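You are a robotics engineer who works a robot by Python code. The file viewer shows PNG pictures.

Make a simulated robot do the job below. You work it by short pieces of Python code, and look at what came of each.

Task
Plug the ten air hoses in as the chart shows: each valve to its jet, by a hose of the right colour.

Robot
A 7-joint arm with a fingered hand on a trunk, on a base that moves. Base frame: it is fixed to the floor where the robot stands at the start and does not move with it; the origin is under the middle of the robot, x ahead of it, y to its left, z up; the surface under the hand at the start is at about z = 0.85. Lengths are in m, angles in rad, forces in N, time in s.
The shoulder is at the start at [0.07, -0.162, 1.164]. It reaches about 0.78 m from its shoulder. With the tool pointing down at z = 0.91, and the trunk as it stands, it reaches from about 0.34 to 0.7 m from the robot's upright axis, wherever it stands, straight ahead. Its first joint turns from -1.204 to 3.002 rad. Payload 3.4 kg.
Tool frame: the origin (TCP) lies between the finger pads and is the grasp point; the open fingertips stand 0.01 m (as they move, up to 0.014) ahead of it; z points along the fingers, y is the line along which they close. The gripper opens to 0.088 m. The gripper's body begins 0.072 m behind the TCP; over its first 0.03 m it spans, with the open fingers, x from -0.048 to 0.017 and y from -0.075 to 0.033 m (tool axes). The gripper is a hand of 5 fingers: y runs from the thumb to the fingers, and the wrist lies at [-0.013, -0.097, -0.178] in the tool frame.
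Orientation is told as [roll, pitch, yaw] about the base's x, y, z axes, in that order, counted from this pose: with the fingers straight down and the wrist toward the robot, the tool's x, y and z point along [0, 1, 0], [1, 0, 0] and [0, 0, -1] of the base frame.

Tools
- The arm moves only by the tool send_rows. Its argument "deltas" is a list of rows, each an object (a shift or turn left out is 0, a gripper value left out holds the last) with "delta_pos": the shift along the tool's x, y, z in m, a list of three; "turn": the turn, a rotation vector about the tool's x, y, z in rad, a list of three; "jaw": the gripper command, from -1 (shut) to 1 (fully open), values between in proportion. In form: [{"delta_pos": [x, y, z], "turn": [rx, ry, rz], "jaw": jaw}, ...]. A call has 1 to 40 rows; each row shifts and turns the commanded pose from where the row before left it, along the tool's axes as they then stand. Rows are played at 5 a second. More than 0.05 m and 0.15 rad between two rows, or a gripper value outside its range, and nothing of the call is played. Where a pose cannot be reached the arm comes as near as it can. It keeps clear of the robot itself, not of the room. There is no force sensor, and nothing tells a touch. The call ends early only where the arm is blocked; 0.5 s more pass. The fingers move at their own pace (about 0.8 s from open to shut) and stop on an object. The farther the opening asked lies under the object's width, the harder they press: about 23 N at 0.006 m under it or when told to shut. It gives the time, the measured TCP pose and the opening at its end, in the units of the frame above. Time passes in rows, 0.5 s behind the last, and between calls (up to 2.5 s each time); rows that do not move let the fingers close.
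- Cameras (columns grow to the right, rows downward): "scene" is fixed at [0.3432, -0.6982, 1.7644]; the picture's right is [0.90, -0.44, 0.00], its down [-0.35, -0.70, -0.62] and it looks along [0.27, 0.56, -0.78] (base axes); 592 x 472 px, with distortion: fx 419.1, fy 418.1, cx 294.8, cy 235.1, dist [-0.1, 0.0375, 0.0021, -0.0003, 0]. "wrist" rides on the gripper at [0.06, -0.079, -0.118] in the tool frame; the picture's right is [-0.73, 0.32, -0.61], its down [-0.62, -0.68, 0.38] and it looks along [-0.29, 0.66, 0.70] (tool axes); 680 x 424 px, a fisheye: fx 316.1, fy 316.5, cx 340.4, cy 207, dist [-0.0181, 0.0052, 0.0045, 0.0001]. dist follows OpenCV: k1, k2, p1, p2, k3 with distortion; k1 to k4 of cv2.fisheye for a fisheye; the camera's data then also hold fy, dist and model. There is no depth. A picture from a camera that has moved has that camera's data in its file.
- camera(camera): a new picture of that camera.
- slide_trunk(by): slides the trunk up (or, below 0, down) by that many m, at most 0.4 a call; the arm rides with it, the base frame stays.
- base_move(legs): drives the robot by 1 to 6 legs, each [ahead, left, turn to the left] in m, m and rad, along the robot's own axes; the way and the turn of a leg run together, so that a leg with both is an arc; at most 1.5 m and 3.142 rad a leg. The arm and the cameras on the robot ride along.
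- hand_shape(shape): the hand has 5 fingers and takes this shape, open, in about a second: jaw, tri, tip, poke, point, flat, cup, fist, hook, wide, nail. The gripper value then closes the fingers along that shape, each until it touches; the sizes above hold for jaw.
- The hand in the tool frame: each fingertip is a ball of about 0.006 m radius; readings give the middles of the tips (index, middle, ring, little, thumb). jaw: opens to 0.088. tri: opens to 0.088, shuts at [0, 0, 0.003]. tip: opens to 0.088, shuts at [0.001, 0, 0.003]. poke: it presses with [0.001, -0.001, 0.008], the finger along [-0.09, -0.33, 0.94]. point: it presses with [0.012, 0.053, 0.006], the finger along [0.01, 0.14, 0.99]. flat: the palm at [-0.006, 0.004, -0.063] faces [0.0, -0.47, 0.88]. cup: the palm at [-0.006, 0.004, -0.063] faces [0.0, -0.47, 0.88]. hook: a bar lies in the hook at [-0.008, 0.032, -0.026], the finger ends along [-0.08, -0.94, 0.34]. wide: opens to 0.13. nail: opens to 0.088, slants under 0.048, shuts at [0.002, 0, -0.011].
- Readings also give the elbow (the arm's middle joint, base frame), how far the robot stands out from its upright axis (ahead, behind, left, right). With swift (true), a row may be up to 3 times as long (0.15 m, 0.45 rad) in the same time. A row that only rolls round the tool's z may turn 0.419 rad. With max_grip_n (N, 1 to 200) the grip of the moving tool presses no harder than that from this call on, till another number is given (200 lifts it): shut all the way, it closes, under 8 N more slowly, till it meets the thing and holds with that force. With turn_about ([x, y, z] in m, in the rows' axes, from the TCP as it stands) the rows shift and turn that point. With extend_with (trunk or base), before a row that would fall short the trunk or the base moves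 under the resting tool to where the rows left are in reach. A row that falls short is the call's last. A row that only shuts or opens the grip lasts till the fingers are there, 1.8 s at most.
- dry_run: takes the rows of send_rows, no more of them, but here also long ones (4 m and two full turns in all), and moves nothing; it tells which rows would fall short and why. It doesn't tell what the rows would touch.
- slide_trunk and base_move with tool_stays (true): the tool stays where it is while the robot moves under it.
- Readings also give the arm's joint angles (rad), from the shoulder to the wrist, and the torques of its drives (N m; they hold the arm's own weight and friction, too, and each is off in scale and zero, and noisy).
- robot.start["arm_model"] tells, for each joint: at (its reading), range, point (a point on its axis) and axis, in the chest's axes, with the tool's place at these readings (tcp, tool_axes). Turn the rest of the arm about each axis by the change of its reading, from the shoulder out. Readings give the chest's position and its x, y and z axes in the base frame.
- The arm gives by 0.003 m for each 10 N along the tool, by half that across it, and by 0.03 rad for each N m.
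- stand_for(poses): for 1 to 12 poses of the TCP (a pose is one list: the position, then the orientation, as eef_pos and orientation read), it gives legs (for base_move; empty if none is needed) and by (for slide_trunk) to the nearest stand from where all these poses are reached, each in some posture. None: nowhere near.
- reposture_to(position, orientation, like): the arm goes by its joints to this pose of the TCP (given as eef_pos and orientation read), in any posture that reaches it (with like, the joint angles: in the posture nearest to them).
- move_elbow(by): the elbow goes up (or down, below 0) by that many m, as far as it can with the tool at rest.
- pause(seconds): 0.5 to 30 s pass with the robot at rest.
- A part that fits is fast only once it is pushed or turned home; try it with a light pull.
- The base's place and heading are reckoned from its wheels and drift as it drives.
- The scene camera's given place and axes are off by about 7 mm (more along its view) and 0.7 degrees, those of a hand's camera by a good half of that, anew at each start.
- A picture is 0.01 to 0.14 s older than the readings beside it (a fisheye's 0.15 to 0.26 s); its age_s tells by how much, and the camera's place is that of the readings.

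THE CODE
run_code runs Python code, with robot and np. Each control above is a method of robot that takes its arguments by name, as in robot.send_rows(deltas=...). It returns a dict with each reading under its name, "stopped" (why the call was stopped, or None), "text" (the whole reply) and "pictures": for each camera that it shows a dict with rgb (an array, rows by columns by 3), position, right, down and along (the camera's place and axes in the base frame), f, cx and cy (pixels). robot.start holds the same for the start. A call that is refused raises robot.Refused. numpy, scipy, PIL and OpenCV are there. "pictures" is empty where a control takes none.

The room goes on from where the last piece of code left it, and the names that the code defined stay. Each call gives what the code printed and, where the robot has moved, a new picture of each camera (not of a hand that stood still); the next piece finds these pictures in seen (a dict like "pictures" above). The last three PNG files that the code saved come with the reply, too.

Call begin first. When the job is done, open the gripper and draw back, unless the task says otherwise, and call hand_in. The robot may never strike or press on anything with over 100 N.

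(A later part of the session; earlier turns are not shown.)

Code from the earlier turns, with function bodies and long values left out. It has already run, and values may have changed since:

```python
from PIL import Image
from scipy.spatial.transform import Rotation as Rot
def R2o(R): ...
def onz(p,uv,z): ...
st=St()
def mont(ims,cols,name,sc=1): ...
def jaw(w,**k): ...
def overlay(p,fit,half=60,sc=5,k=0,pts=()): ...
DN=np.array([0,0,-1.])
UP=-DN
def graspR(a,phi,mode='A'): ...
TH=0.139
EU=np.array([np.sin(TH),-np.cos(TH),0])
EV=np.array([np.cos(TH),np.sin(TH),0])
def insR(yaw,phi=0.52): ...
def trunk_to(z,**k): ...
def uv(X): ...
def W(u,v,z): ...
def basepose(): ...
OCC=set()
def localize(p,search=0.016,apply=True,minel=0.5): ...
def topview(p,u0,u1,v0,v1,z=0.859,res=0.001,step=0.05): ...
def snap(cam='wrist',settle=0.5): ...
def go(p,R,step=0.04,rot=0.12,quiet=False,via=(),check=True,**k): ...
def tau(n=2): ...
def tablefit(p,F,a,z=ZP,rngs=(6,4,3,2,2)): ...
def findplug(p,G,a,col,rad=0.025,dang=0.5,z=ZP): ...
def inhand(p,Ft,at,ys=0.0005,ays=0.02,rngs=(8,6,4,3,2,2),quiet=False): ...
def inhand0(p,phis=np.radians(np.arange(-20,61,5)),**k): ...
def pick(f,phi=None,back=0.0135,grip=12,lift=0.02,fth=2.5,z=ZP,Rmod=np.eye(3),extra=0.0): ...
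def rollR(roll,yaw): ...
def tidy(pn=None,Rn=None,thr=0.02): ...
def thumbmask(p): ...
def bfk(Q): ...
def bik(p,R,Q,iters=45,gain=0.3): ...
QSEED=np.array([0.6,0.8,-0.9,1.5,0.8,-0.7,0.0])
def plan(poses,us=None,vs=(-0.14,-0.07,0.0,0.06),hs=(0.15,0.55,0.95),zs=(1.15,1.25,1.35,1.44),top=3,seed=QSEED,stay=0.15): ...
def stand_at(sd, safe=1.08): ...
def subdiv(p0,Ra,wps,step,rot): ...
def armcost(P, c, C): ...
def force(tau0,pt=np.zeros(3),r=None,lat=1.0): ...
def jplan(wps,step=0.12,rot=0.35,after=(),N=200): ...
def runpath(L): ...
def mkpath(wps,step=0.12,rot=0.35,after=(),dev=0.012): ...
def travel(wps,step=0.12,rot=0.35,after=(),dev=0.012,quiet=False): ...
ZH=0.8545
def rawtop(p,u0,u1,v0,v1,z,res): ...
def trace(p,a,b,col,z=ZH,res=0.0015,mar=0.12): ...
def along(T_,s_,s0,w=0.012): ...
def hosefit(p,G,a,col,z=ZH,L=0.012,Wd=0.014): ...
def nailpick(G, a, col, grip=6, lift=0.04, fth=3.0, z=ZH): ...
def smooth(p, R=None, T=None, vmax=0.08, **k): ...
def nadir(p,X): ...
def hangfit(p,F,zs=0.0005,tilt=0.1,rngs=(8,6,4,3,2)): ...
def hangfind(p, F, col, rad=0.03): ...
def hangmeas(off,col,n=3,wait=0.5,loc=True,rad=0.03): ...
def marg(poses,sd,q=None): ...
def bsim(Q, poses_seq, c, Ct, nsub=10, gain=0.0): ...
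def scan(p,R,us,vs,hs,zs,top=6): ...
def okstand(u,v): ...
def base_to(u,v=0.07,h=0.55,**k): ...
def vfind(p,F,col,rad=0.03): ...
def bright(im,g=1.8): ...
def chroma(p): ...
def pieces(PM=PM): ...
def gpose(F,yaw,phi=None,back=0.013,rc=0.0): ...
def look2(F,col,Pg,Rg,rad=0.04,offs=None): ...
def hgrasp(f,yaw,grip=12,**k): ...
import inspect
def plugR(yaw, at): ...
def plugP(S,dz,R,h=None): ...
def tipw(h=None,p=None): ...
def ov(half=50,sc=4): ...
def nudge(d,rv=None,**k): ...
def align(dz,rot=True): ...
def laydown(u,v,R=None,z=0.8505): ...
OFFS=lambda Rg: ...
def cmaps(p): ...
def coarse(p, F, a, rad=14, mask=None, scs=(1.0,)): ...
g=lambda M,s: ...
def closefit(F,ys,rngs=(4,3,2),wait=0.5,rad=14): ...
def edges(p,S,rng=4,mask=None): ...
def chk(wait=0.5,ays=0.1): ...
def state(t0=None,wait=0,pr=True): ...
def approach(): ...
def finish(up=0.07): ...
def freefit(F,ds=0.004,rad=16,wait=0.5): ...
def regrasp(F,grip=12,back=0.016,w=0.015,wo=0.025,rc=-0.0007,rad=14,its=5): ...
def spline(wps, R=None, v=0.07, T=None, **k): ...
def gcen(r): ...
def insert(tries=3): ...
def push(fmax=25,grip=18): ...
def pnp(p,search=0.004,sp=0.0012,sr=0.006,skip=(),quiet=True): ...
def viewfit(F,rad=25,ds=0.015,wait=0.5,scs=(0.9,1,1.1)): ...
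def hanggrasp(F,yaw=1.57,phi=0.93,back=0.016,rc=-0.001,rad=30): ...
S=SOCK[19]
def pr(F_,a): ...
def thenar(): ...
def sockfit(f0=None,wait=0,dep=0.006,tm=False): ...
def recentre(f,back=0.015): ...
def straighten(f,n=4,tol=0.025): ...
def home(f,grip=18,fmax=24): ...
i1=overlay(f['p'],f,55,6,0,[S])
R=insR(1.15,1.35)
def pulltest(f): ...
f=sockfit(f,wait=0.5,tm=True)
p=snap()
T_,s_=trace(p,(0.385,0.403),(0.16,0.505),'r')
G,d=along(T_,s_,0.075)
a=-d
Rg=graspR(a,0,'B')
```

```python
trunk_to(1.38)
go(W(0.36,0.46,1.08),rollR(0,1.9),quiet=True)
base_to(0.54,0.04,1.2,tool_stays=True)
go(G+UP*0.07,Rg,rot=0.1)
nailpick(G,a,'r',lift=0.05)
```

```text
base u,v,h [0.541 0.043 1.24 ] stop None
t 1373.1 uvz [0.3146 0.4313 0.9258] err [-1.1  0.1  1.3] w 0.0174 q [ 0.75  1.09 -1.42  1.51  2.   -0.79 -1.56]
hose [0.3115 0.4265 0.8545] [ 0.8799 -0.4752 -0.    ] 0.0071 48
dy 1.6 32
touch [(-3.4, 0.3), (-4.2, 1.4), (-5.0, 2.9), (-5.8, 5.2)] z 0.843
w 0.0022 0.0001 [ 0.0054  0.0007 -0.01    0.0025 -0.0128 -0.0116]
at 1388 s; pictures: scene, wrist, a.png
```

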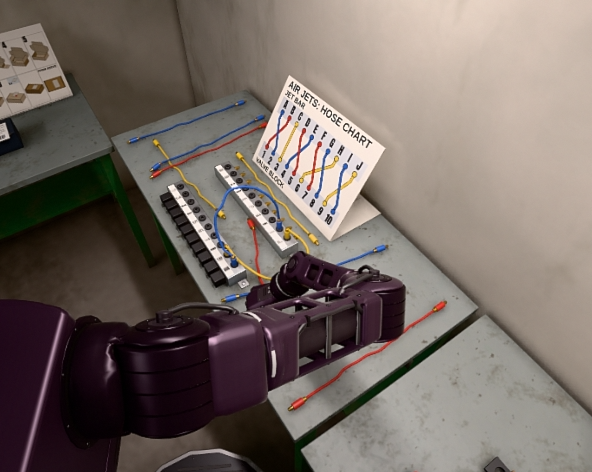

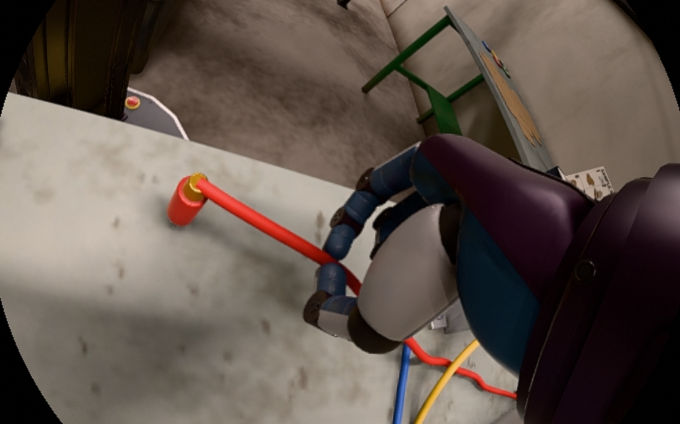

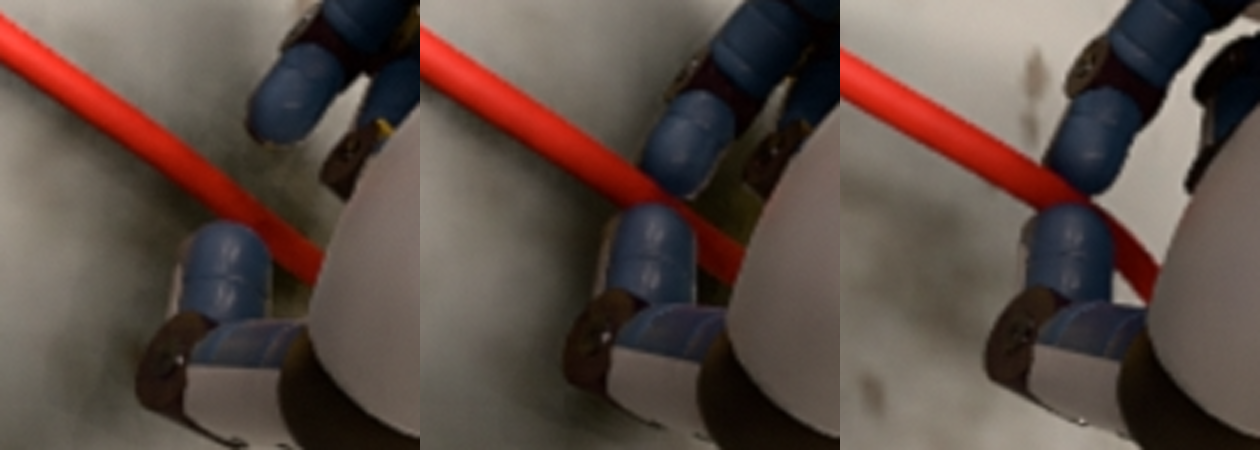

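```python
spline([W(0.38,0.45,0.90),W(0.44,0.47,0.905)],rollR(0,2.2),v=0.05)
laydown(0.40,0.383,rollR(0,1.75))
p=snap(settle=1.0)
```

```text
at 1402 s; pictures: scene, wrist
```

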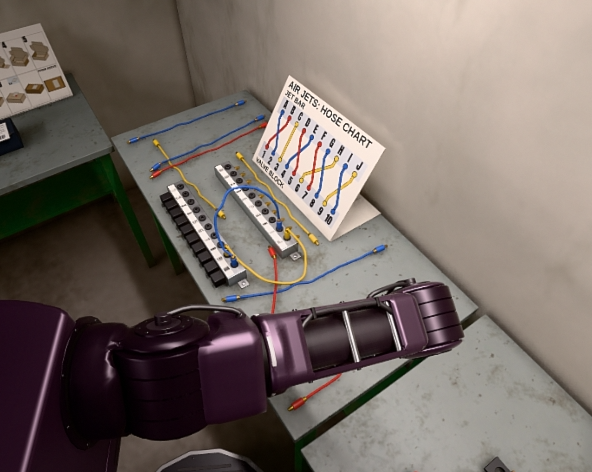

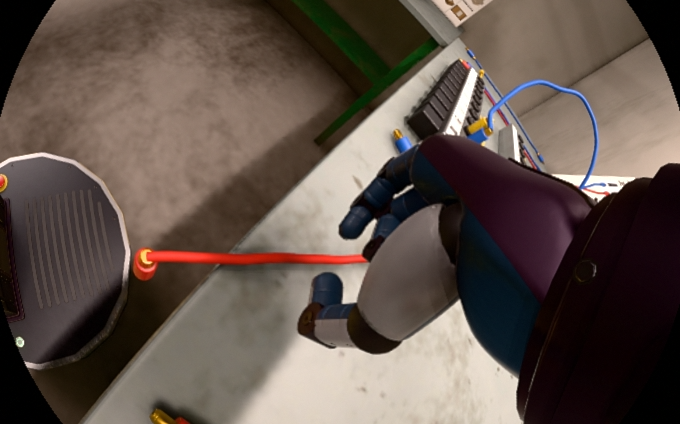

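```python
Fh=onz(p,[(144,273)],0.803)[0];A_,B_=onz(p,[(240,259),(340,259)],ZH);d=(A_-B_)/np.linalg.norm(A_-B_)
yaw=np.arctan2(d@EU,-d@EV)+1.57;print(uv(Fh),uv(d),yaw)
yg=min(yaw,2.15);Pg,Rg=gpose(Fh,yg,1.13)
sd,qs=plan([(Pg+UP*0.1,Rg),(Pg-EV*0.05+UP*0.03,Rg),(Pg,Rg)],us=np.arange(0.3,0.7,0.08),vs=(-0.16,-0.08,0),hs=(0.3,0.6,0.9,1.2),zs=(1.25,1.35),top=4,stay=0.3)
```

```text
[0.4476 0.3212 0.803 ] [ 0.736  -0.6769  0.    ] 2.3971954127521173
stand [ 0.46 -0.08  1.2   1.35] m 0.51 [[-0.2, 1.6, -1.2, 2.0, -1.7, -0.5, 1.9], [0.0, 1.3, -1.5, 1.6, -1.8, -0.5, 2.1]]
stand [ 0.38 -0.08  1.2   1.35] m 0.62 [[-0.2, 1.6, -1.5, 1.9, -1.9, -0.8, 2.1], [-0.1, 1.3, -1.6, 1.5, -2.0, -0.8, 2.2]]
stand [ 0.54 -0.08  0.6   1.35] m 0.57 [[0.6, 0.9, -1.2, 1.9, 1.1, -0.5, -1.1], [0.4, 0.7, -1.2, 1.5, 1.4, -0.4, -1.5]]
stand [ 0.46 -0.16  0.9   1.35] m 0.57 [[-0.3, 1.2, -0.3, 1.7, 1.9, -0.6, -1.9], [-0.2, 0.7, -0.1, 1.3, 1.6, -0.8, -2.1]]
at 1402 s; pictures: none, as the robot has not moved
```

```python
def restand(sd):
    base_to(*sd[:3],tool_stays=True);trunk_to(sd[3],tool_stays=True)
smooth(st.p+UP*0.04,T=1.2)
st.r=robot.hand_shape(shape='tri');jaw(0.03)
restand([0.54,-0.10,0.6,1.34])
go(Pg+UP*0.12,Rg,step=0.03,rot=0.1)
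print(hanggrasp(Fh,yg,1.13,rc=-0.0005))
```

```text
base u,v,h [ 0.534 -0.1    0.582] stop None
t 1415.5 uvz [0.45   0.3181 0.9382] err [-2.1 -2.2 -0.6] w 0.0308 q [ 1.57  0.72 -2.53  1.91  2.32  0.16 -1.7 ]
view [0.4518 0.3243 0.8026] n 87 0.34 bias 0.16 sc 0.86
view [0.4589 0.3208 0.8088] n 74 0.12 bias 0.35 sc 0.82
tri [0.4544 0.3224 0.8052] [0.2 0.2]
plug [0.4544 0.3221 0.8051] tilt [0. 0.] n 45 0.13 bias 0.26 sc 0.57 tool [-9.  -0.6  6.6]
narrow err [-1.   1.6 -1.1] tilt [0.01 0.01] 59 0.24 0.31 0.74
   free y -0.1 bias 0.39 68
narrow err [-0.2  0.3 -0.8] tilt [0.03 0.07] 68 0.3 0.48 0.81
inhand tip [10.9  0.  29.8] ay -0.085 phi 69.8 back 17.3 off [ 0.7 -0.1 -0.2] n 62 rms 0.26 w 0.0124
[[0.0068, 0.013, 0.0028], [-0.007, 0.0107, 0.0023], [0.0002, -0.0087, 0.0021]]
True
at 1435 s; pictures: scene, wrist, b.png, a.png
```

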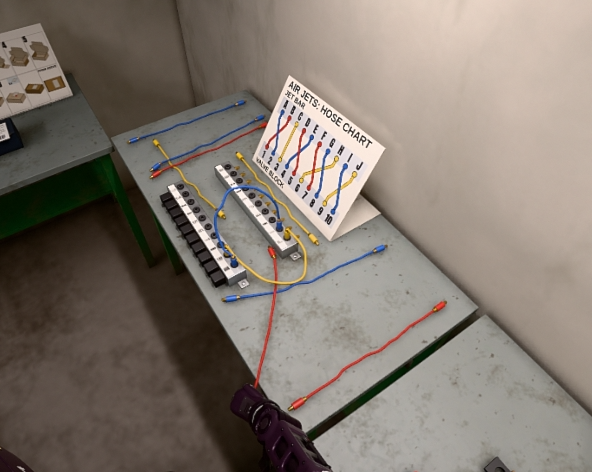

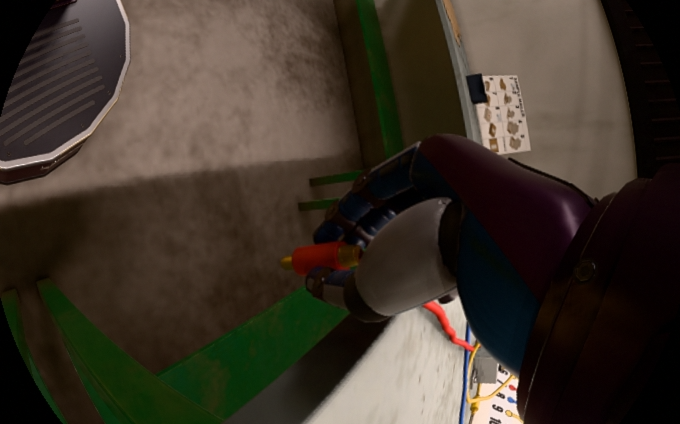

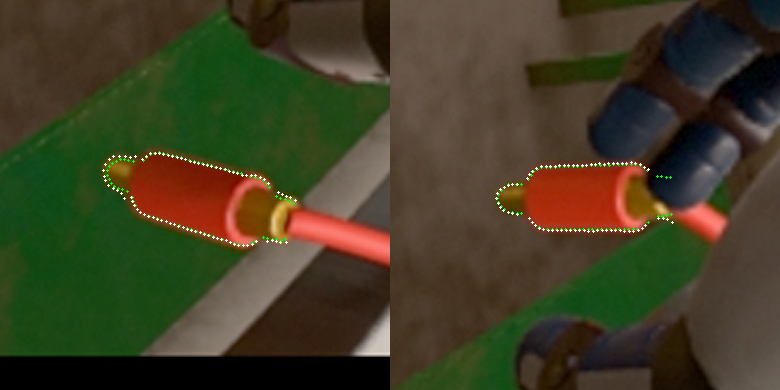

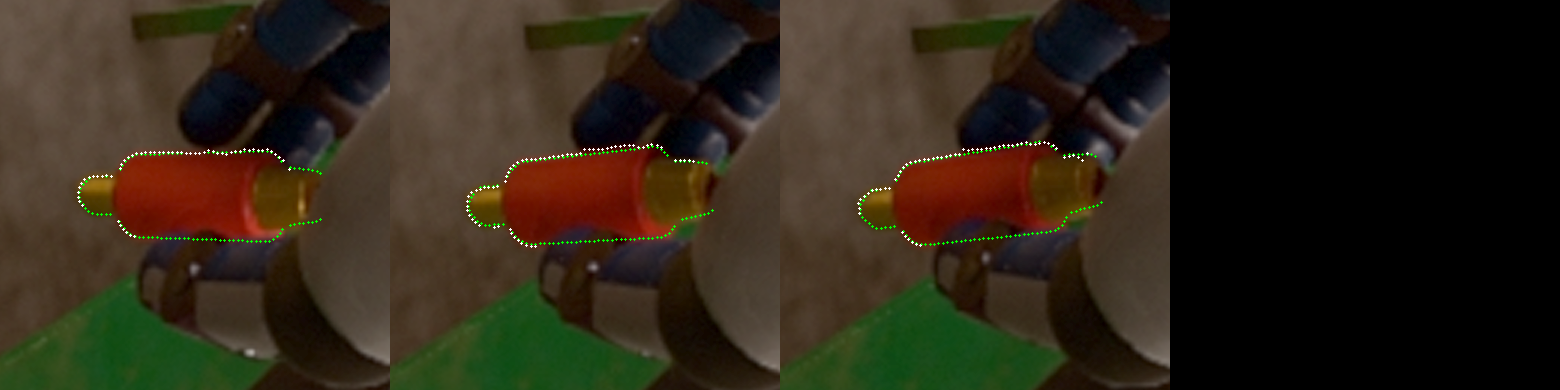

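```python
print(st.r['text'])
st.r=robot.send_rows(deltas=[{'jaw':-1},{},{}],max_grip_n=12);h=chk(0.5);print(st.r['fingertips'])
```

```text
time_s: 1434.5
eef_pos: [0.3926, -0.4092, 0.8221]
orientation: [-0.434, -0.001, 2.276]
grip_width: 0.0124
shape: tri
fingertips: [[0.0068, 0.013, 0.0028], [-0.007, 0.0107, 0.0023], [-0.0213, -0.0039, -0.0547], [-0.0308, -0.0051, -0.0594], [0.0002, -0.0087, 0.0021]]
joint angles: [0.881, 0.747, -1.855, 1.47, 1.976, -0.136, -1.754]
joint torques: [10.27, 2.87, 2.28, 1.33, 0.13, 0.06, 0.05]
elbow: [0.3851, -0.7075, 1.1754]
trunk travel left (down, up): [-0.826, 0.114]
robot x, y, heading: [-0.0178, -0.5439, 0.573]
stands out: [0.445, 0.261, 0.261, 0.425]
chest position: [-0.0145, -0.5493, 1.34]
chest axes: [[0.8408, 0.5413, -0.0006], [-0.5413, 0.8408, 0.0017], [0.0014, -0.0011, 1.0]]
inhand tip [10.8  0.2 29.9] ay -0.077 phi 70.1 back 17.4 off [ 0.6 -0.1 -0.2] n 68 rms 0.28 w 0.0124
[[0.0068, 0.013, 0.0028], [-0.007, 0.0107, 0.0023], [-0.0213, -0.0039, -0.0547], [-0.0308, -0.0051, -0.0594], [0.0002, -0.0087, 0.0021]]
at 1436 s; pictures: scene, wrist
```

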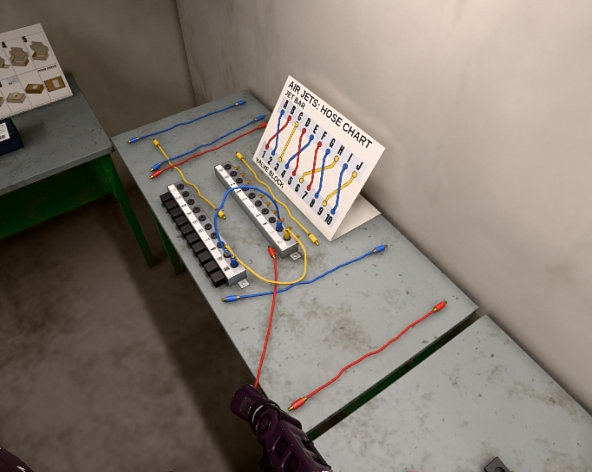

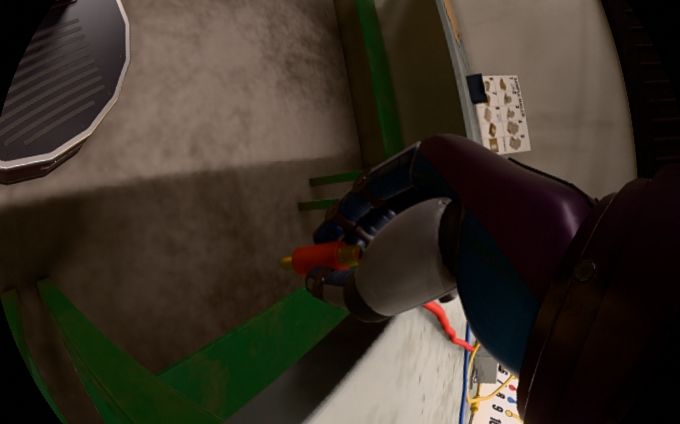

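```python
st.r=robot.send_rows(deltas=[{'jaw':-1},{},{}],max_grip_n=14);h=chk(0);print(st.r['fingertips'])
smooth(st.p+UP*0.13+EU*0.03,T=3);h=chk(0.5);print(st.r['fingertips'])
```

```text
inhand tip [10.4 -0.4 29.6] ay -0.122 phi 71.4 back 17.0 off [ 1.2 -0.1 -0.4] n 70 rms 0.32 w 0.0117
[[0.0073, 0.0129, 0.0046], [-0.0079, 0.0117, 0.0032], [-0.0213, -0.0039, -0.0547], [-0.0308, -0.0051, -0.0594], [0.0, -0.0079, 0.001]]
inhand tip [ 9.1 -1.3 29.4] ay -0.139 phi 74.2 back 16.5 off [ 1.6 -0.  -0.4] n 70 rms 0.36 w 0.0111
[[0.0073, 0.0129, 0.0046], [-0.008, 0.0099, 0.003], [-0.0213, -0.0039, -0.0547], [-0.0308, -0.0051, -0.0594], [0.0, -0.0079, 0.001]]
at 1440 s; pictures: scene, wrist
```

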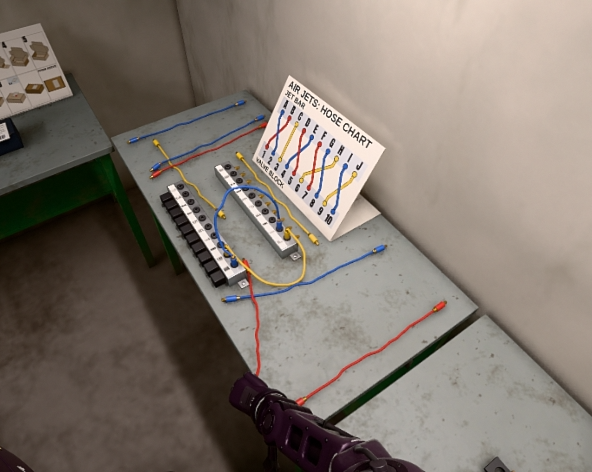

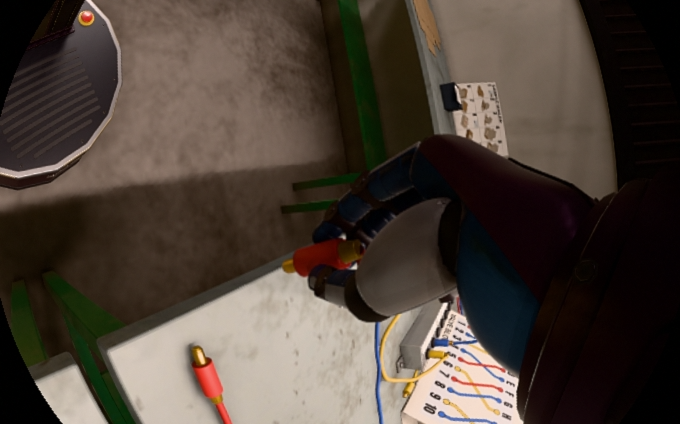

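```python
spline([W(0.50,0.42,1.0),W(0.52,0.46,1.08)],plugR(2.1,st.h['at']),v=0.06);h=chk(0)
```

```text
inhand tip [ 8.9 -1.5 29.1] ay -0.142 phi 75.1 back 16.3 off [ 2.6  0.1 -0.7] n 75 rms 0.55 w 0.0106
at 1444 s; pictures: scene, wrist
```

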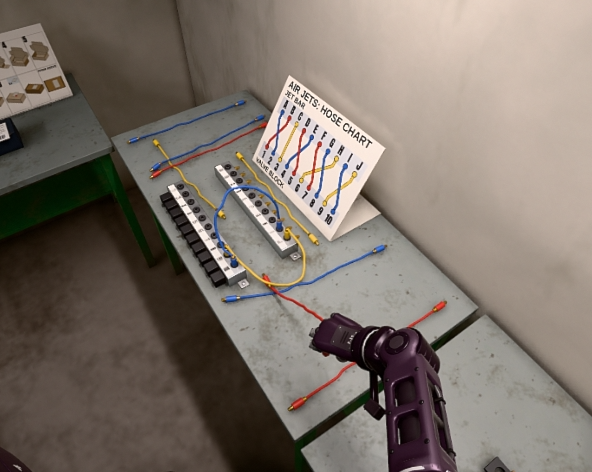

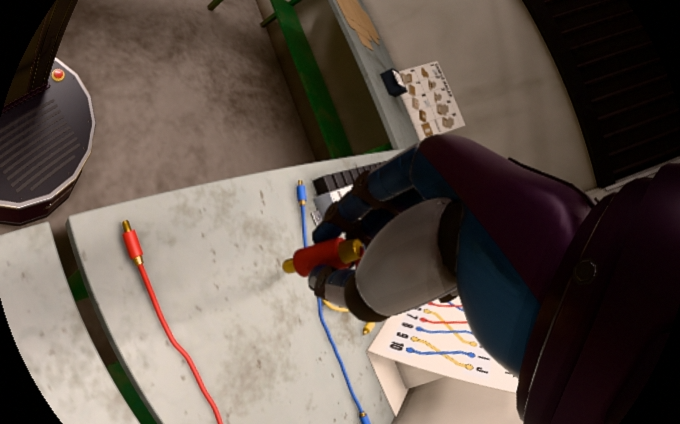

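```python
st.r=robot.send_rows(deltas=[{'jaw':-1}],max_grip_n=10)
Pg,Rg=gpose(W(0.47,0.32,0.805),2.1,1.2)
spline([W(0.51,0.34,0.98),Pg+UP*0.04,Pg],Rg,v=0.08);h=chk(0);print(st.r['fingertips'])
jaw(0.025);f=freefit(h['F'],ds=0.002,wait=1.0)
```

```text
inhand tip [ 7.1 -0.  30.9] ay -0.084 phi 80.3 back 16.8 off [ 1.9 -0.  -0.3] n 57 rms 0.28 w 0.0098
[[0.0085, 0.0134, 0.0034], [-0.0074, 0.0085, 0.0022], [-0.0213, -0.0039, -0.0547], [-0.0308, -0.0051, -0.0594], [0.0, -0.0081, 0.0025]]
plug [0.4677 0.3282 0.8072] tilt [0. 0.] n 0 9 bias 0.3 sc -0.06 tool [-11.4  -2.6   1.1]
at 1452 s; pictures: scene, wrist
```

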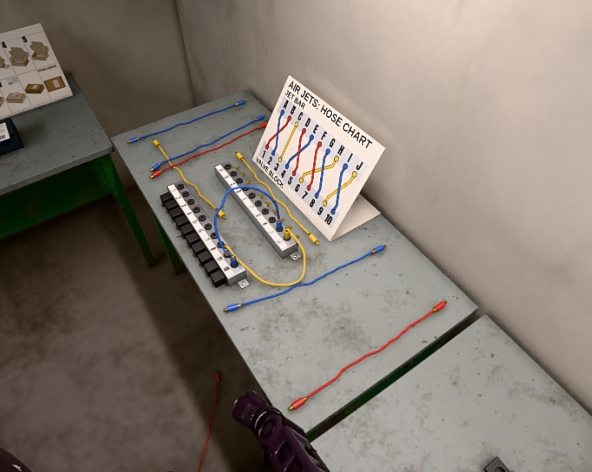

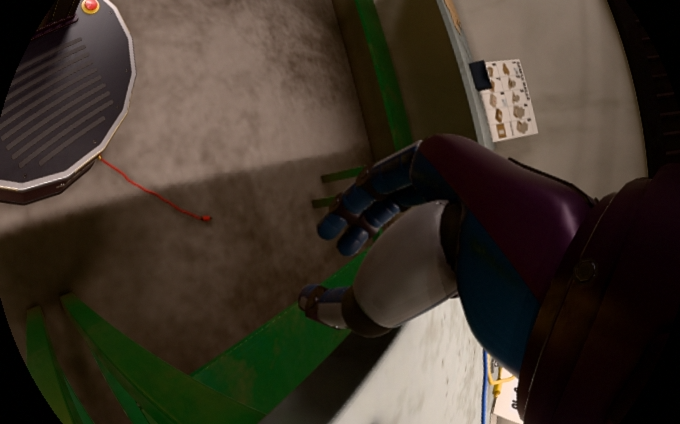

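```python
p=snap(settle=1.0);ps=snap('scene',0)
for q,pts in ((p,[(100,157),(150,191),(207,218)]),(ps,[(218,375),(209,425),(199,470)])):
    print([np.round(uv(x),3).tolist() for x in onz(q,pts,0.005)])
b,th=basepose();print(b@EU,b@EV,th)
mont([bright(topview(p,0.0,0.9,-0.1,0.8,z=0.005,res=0.0015,step=0.1),1.8),bright(topview(ps,0.0,0.9,-0.1,0.8,z=0.005,res=0.0015,step=0.1),1.8)],2,'a.png')
```

```text
[[0.328, 0.073, 0.005], [0.188, 0.199, 0.005], [0.006, 0.328, 0.005]]
[[0.019, 0.329, 0.005], [0.185, 0.202, 0.005], [0.314, 0.094, 0.005]]
0.5342979388851102 -0.09984531249295381 0.582418284713783
at 1453 s; pictures: scene, wrist, a.png
```

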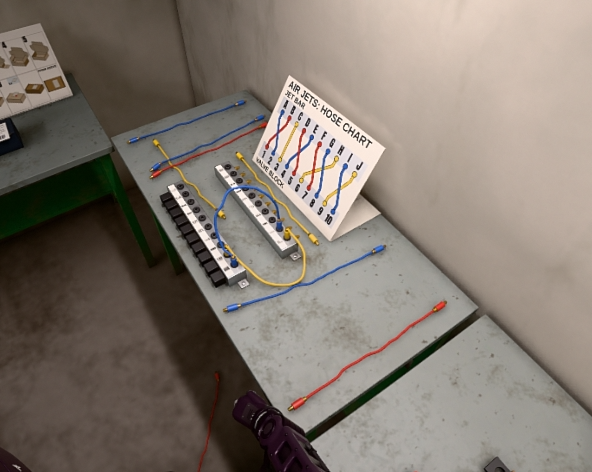

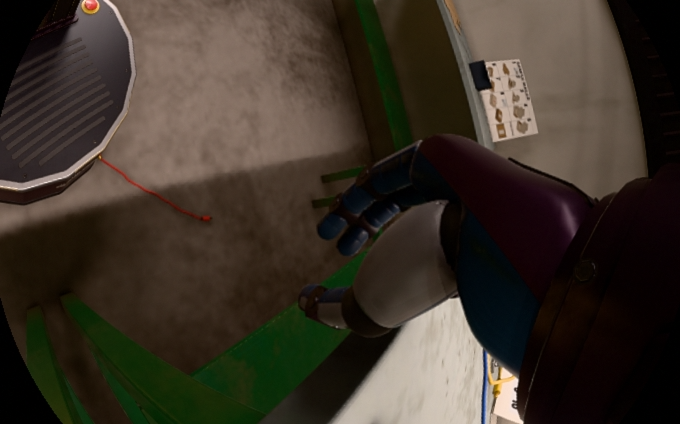

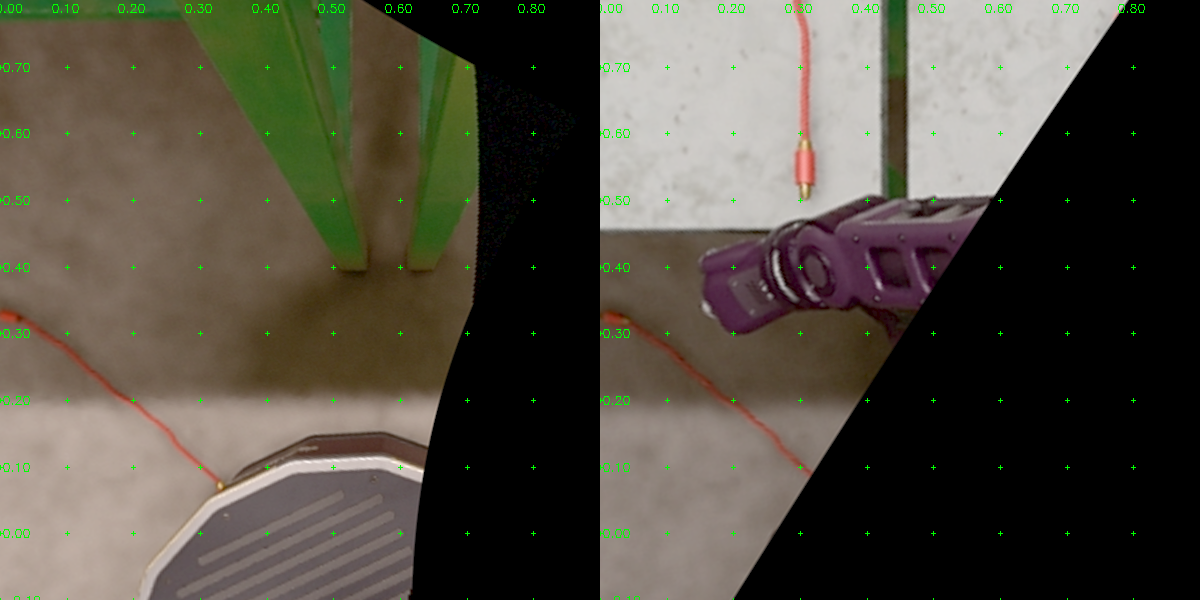

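```python
smooth(st.p-EV*0.08+UP*0.03,T=2)
base_to(0.585,-0.15,0.582)
st.r=robot.hand_shape(shape='nail');jaw(0.018)
go(W(0.36,0.16,0.88),rollR(0,2.2),step=0.03,rot=0.1)
p=snap()
G=W(0.265,0.135,0.003);Rg=rollR(0,2.42)
def planE(poses,us,vs,hs,zs,top=6,emax=0.25):
    Cn=np.array([(u,v,h,z) for u in us for v in vs for h in hs for z in zs if okstand(u,v)]);N=len(Cn)
    c=Cn[:,:1]*EU+Cn[:,1:2]*EV+Cn[:,3:4]*UP;C=Rot.from_euler('z',Cn[:,2:3]).as_matrix();Ct=C.transpose(0,2,1);Q=np.tile(QSEED,(N,1));sc=np.full(N,9.)
    for p_,R in poses:
        Q,e,mg,P=bik((Ct@(p_-c)[...,None])[...,0],Ct@R,Q);E=c+(C@P[:,3,:,None])[...,0]
        sc=np.minimum(sc,np.where(e<0.002,np.minimum(mg,(emax-E@EV)*5+0.3),-1))
    for i in np.argsort(-sc)[:top]: print(Cn[i],round(sc[i],2),np.round(Q[i],1),'elbow',np.round(uv(E[i]),2))
planE([(G+UP*0.1,Rg),(G,Rg)],np.arange(0.5,0.8,0.05),(-0.15,-0.1),np.arange(0.2,1.5,0.2),(0.52,0.58))
Image.fromarray(bright(topview(p,0.0,0.9,-0.4,0.5,z=0.005,res=0.001,step=0.1),1.5)).save('a.png')
```

```text
base u,v,h [ 0.589 -0.15   0.581] stop None
t 1462.7 uvz [0.36   0.1611 0.8809] err [1.1 0.2 0.9] w 0.0177 q [ 1.38  0.13 -2.41  1.48  2.46 -0.16 -1.26]
[ 0.5  -0.15  0.6   0.58] 0.46 [ 0.6  0.1 -1.3  0.8  1.5 -0.9 -1.6] elbow [0.52 0.14 0.33]
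[ 0.55 -0.15  0.8   0.58] 0.45 [ 0.6  0.1 -1.2  0.8  1.5 -0.8 -1.5] elbow [0.53 0.15 0.33]
[ 0.55 -0.15  0.6   0.52] 0.43 [ 0.7  0.  -1.4  0.9  1.5 -0.9 -1.3] elbow [0.55 0.16 0.29]
[ 0.5  -0.15  0.8   0.58] 0.4 [ 0.5  0.3 -1.2  1.   1.4 -0.8 -1.4] elbow [0.53 0.17 0.32]
[ 0.6  -0.15  1.    0.58] 0.4 [ 0.6  0.2 -1.1  0.7  1.5 -0.8 -1.5] elbow [0.52 0.16 0.34]
[ 0.75 -0.15  1.4   0.52] 0.4 [ 0.8  0.3 -0.8  0.5  1.6 -0.9 -1.5] elbow [0.53 0.15 0.32]
at 1463 s; pictures: scene, wrist, a.png
```

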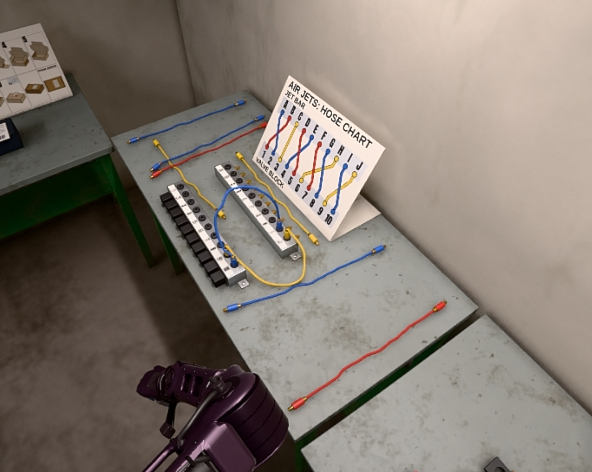

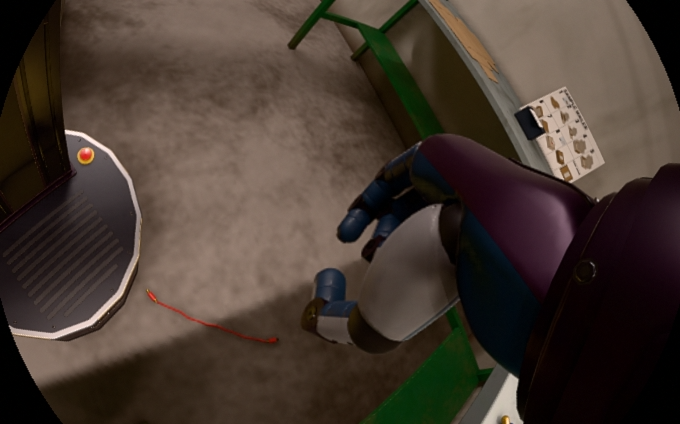

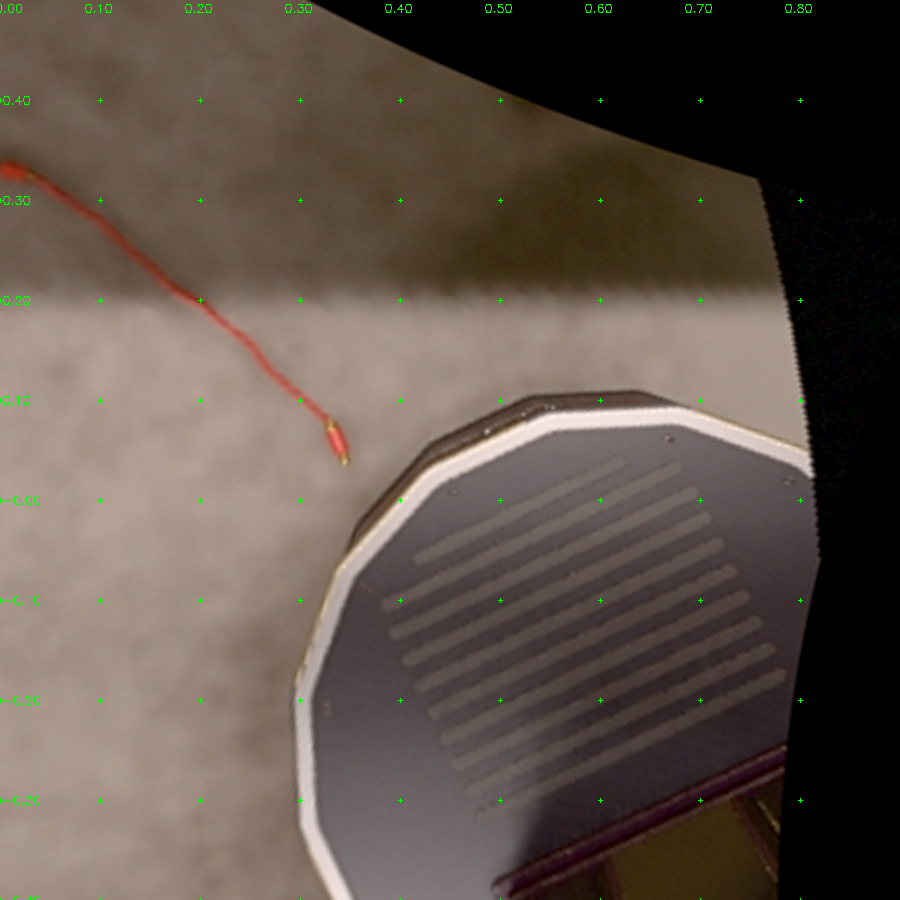

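```python
G=W(0.275,0.132,0.0035);a=EU*0.72-EV*0.69;a/=np.linalg.norm(a);Rg=graspR(a,0,'B')
base_to(0.57,-0.15,0.75,tool_stays=True)
go(W(0.275,0.132,st.r['chest position'][2]-0.45),Rg,step=0.03,rot=0.1)
def elb(): return np.round(uv(st.oR@np.array(st.r['elbow'])+st.ot),3)
print('elbow',elb(),st.r['stands out'])
assert elb()[1]<0.26
trunk_to(st.r['chest position'][2]-0.39);print(uv(st.p),elb(),st.r['stopped'])
```

```text
base u,v,h [ 0.564 -0.15   0.751] stop None
t 1466.6 uvz [0.2724 0.1306 0.8892] err [-1.7  2.4  0.1] w 0.0177 q [ 1.33  0.16 -2.26  1.4   2.22 -0.31 -1.1 ]
elbow [0.518 0.26  1.25 ] [0.482, 0.261, 0.261, 0.264]
Traceback (most recent call last):
  File "code170", line 6, in <module>
    assert elb()[1]<0.26
           ^^^^^^^^^^^^^
AssertionError
at 1467 s; pictures: scene, wrist
```

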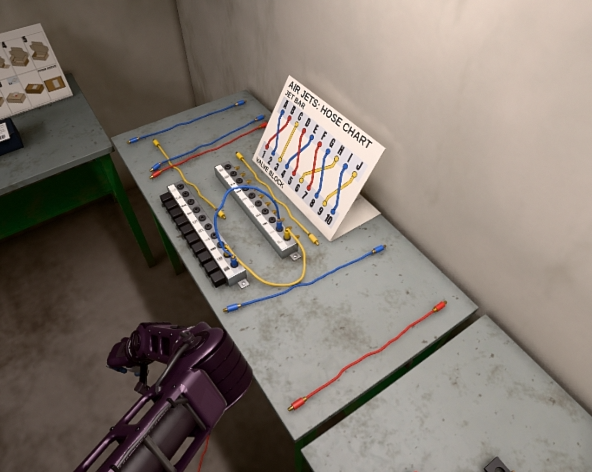

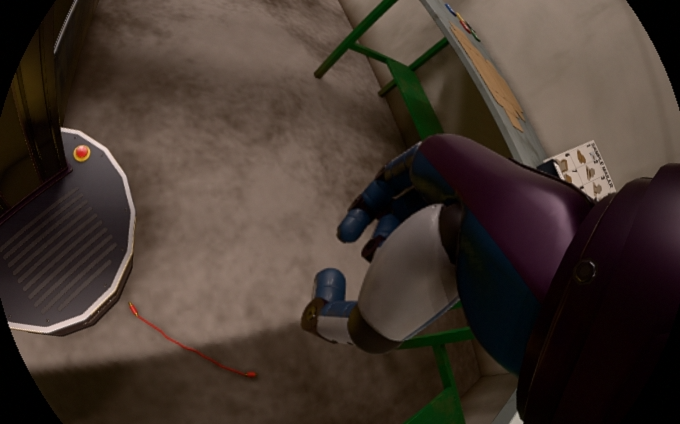

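```python
go(W(0.275,0.132,st.r['chest position'][2]-0.52),Rg,step=0.03,rot=0.1);print(elb())
st.r=robot.move_elbow(by=-0.04);print(elb(),st.r['joint angles'],st.r['stands out'])
```

```text
t 1467.7 uvz [0.2726 0.1317 0.8161] err [-0.6  2.3 -1.1] w 0.0177 q [ 1.02  0.14 -2.02  1.07  2.1  -0.47 -1.28]
[0.529 0.224 1.168]
[0.556 0.204 1.128] [0.829, 0.192, -1.616, 1.072, 1.634, -0.691, -1.148] [0.483, 0.261, 0.261, 0.261]
at 1469 s; pictures: scene, wrist
```

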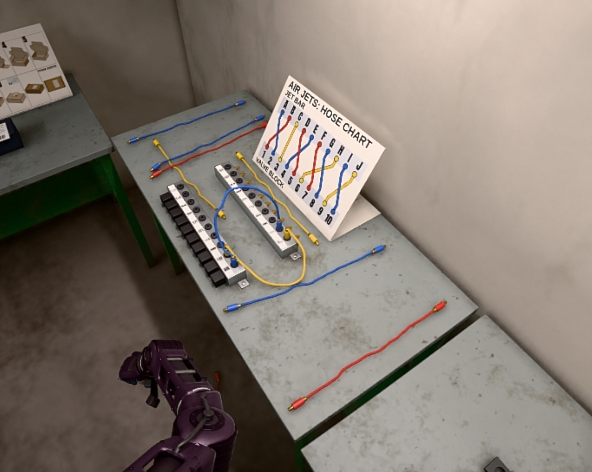

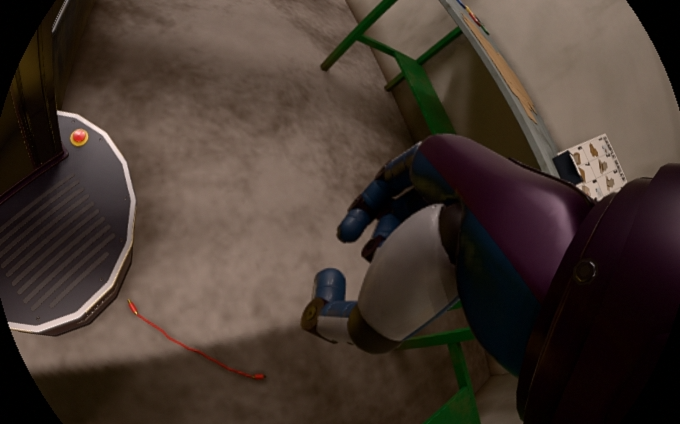

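```python
trunk_to(st.r['chest position'][2]-0.36);trunk_to(0.62);print(uv(st.p),elb(),st.r['stopped'])
trunk_to(0.54,tool_stays=True);print(uv(st.p),elb(),st.r['joint angles'])
p=snap()
T_,s_=trace(p,(0.33,0.08),(0.2,0.2),'r',z=0.003,mar=0.06);G,d=along(T_,s_,0.075);G[2]=0.0035;a=-d;print(uv(G),uv(a))
Image.fromarray(bright(topview(p,0.1,0.45,0.0,0.3,z=0.003,res=0.0006,step=0.05),1.3)).save('a.png')
```

```text
[0.2725 0.131  0.095 ] [0.556 0.205 0.406] None
[0.2724 0.1305 0.0948] [0.569 0.247 0.368] [0.983, 0.312, -1.642, 1.414, 1.52, -0.747, -0.831]
[0.2712 0.1258 0.0035] [ 0.7016 -0.7125 -0.    ]
at 1481 s; pictures: scene, wrist, a.png
```

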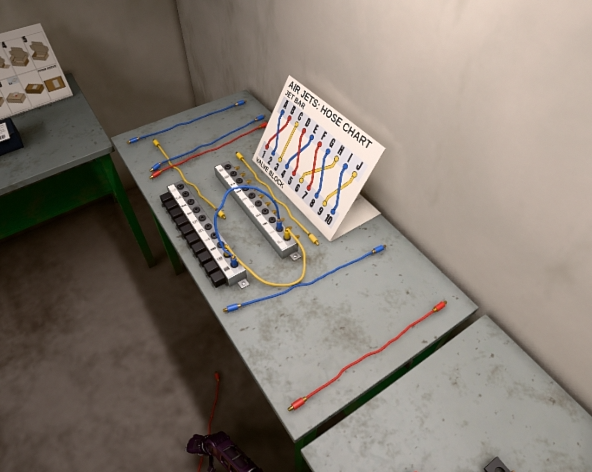

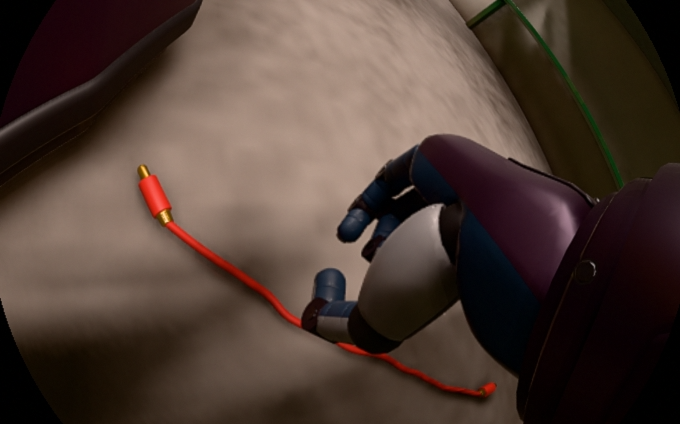

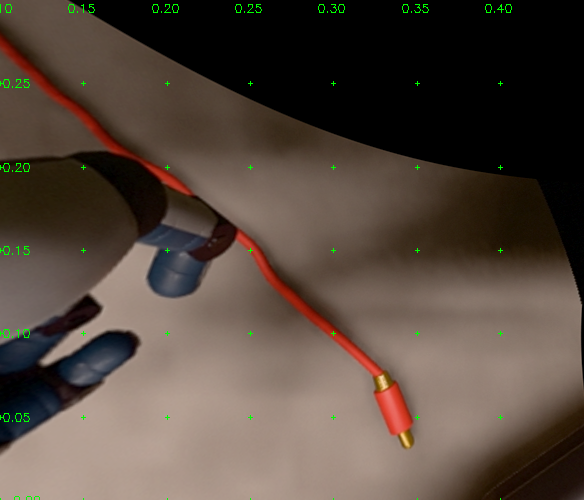

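```python
src=inspect.getsource(nailpick).replace("Pg[2]=0.8475","Pg[2]=z-0.007")
exec(src)
nailpick(G,a,'r',grip=7,lift=0.06,z=0.0035);print(elb())
```

```text
hose [0.2708 0.1254 0.0035] [ 0.7256 -0.6881  0.    ] 0.0072 48
dy 0.2 32
touch [(0.6, 0.0), (-0.2, -0.7), (-1.0, 1.6), (-1.8, 4.0)] z -0.0045
w 0.0007 0.0 [ 0.0043  0.0022 -0.011   0.0022 -0.0124 -0.0123]
[0.565 0.225 0.344]
at 1494 s; pictures: scene, wrist, a.png
```

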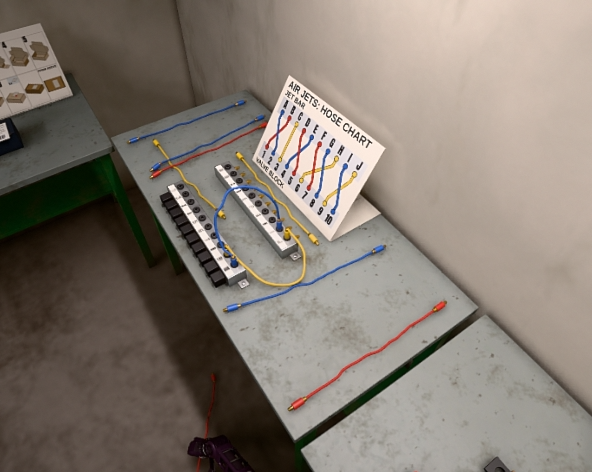

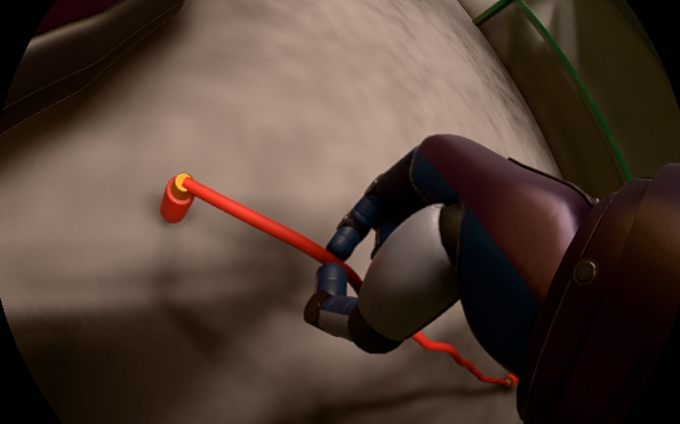

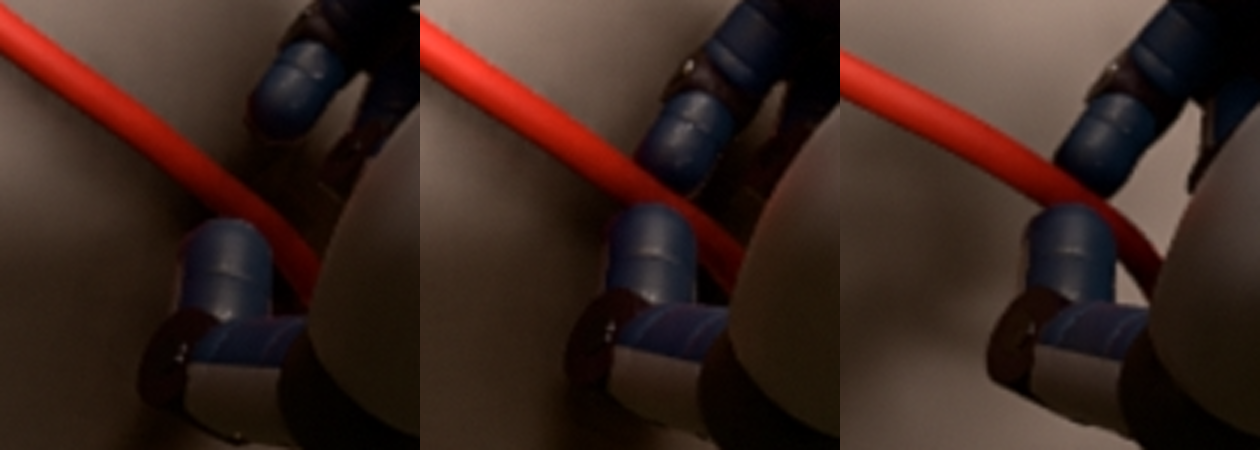

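```python
trunk_to(0.9);p1=snap();trunk_to(1.2);trunk_to(1.44);print(uv(st.p),elb())
p2=snap()
spline([W(0.33,0.18,1.1),W(0.38,0.24,1.26)],rollR(0,1.8),v=0.07);p=snap(settle=1);print(st.r['joint angles'],elb())
mont([p1,p2],2,'a.png')
```

```text
[0.2717 0.1285 0.9584] [0.563 0.229 1.251]
[1.408, 0.923, -1.386, 2.131, 1.511, -1.019, 0.007] [0.728 0.305 1.417]
at 1518 s; pictures: scene, wrist, a.png
```

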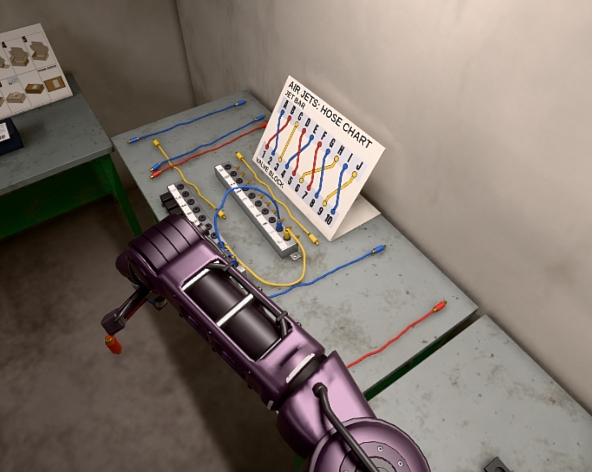

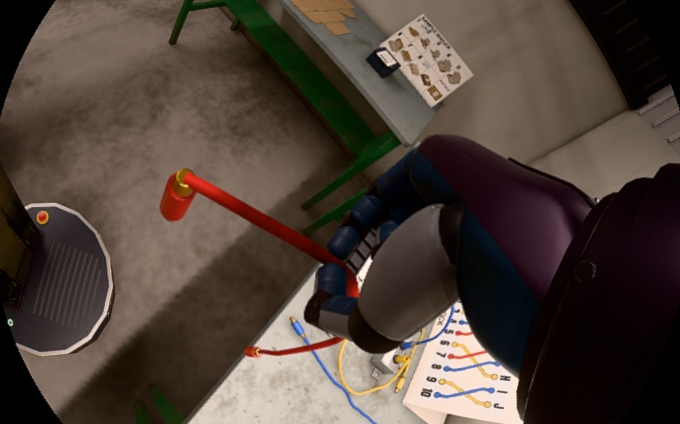

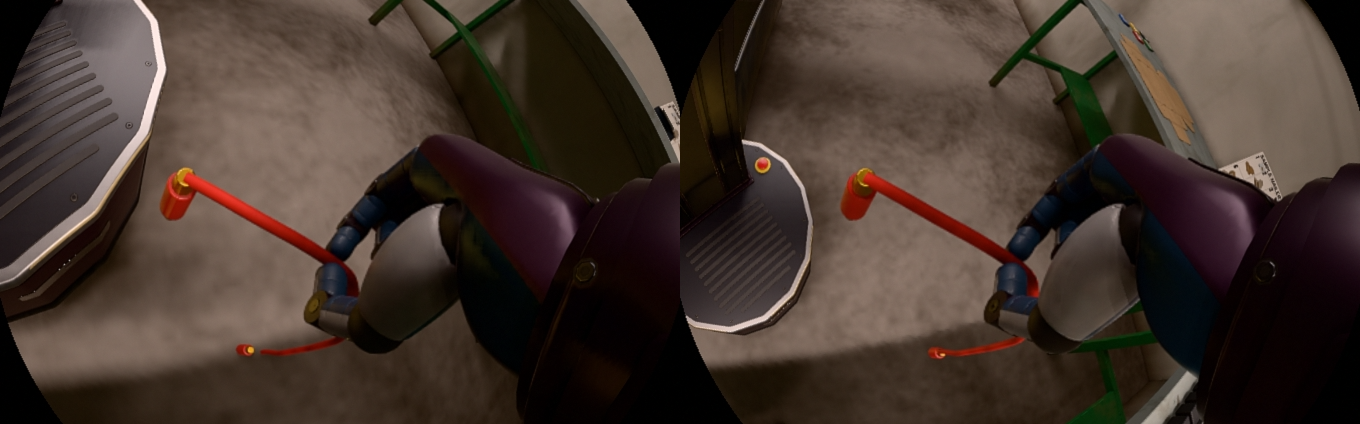

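```python
spline([W(0.40,0.45,1.26)],rollR(0,1.57),v=0.07)
base_to(0.48,-0.02,0.4,tool_stays=True)
spline([W(0.40,0.64,1.25)],v=0.07);st.r=robot.pause(seconds=1.5)
trunk_to(1.37)
spline([W(0.40,0.61,1.12),W(0.40,0.50,0.99),W(0.40,0.41,0.91),W(0.40,0.39,0.88)],v=0.07)
p=snap();print(st.r['joint angles'])
```

```text
base u,v,h [ 0.487 -0.019  0.398] stop None
DRY: would fall short: row 14 (row 14: joint 6 at its end (1 is at the shoulder); short by 0.004 m and 0.0 rad; no clear posture reaches the last pose from here; it does with the base 0.1 m ahead and 0.0 to the left; it does with the tool turned by [0.035, -0.262, 0.0] rad about the base axes; with extend_with the robot looks for a place from which the rows are in reach)
Traceback (most recent call last):
  File "code175", line 3, in <module>
    spline([W(0.40,0.64,1.25)],v=0.07);st.r=robot.pause(seconds=1.5)
    ~~~~~~^^^^^^^^^^^^^^^^^^^^^^^^^^^^
  File "code133", line 10, in spline
    if not dd['text'].startswith('every'): print('DRY:',dd['text'].split('\n')[0]);raise RuntimeError('unreachable')
                                                                                   ^^^^^^^^^^^^^^^^^^^^^^^^^^^^^^^^^
RuntimeError: unreachable
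at 1525 s; pictures: scene, wrist
```

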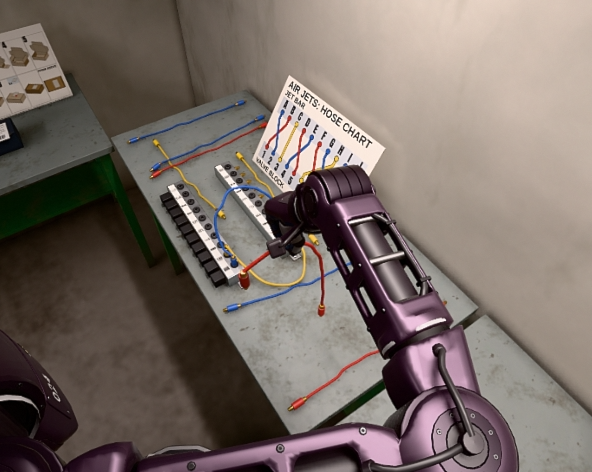

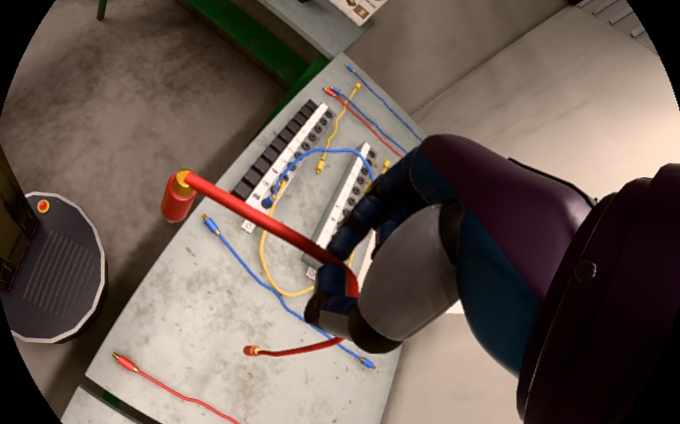

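```python
spline([W(0.40,0.55,1.24),W(0.40,0.63,1.22)],insR(1.57,1.25),v=0.07);st.r=robot.pause(seconds=1.0)
trunk_to(1.37)
spline([W(0.40,0.61,1.10),W(0.40,0.50,0.99),W(0.40,0.41,0.91),W(0.40,0.39,0.88)],rollR(0,1.57),v=0.07)
p=snap();print(st.r['joint angles'])
```

```text
[0.843, 0.569, -1.593, 1.482, 1.255, -0.525, -0.464]
at 1542 s; pictures: scene, wrist
```

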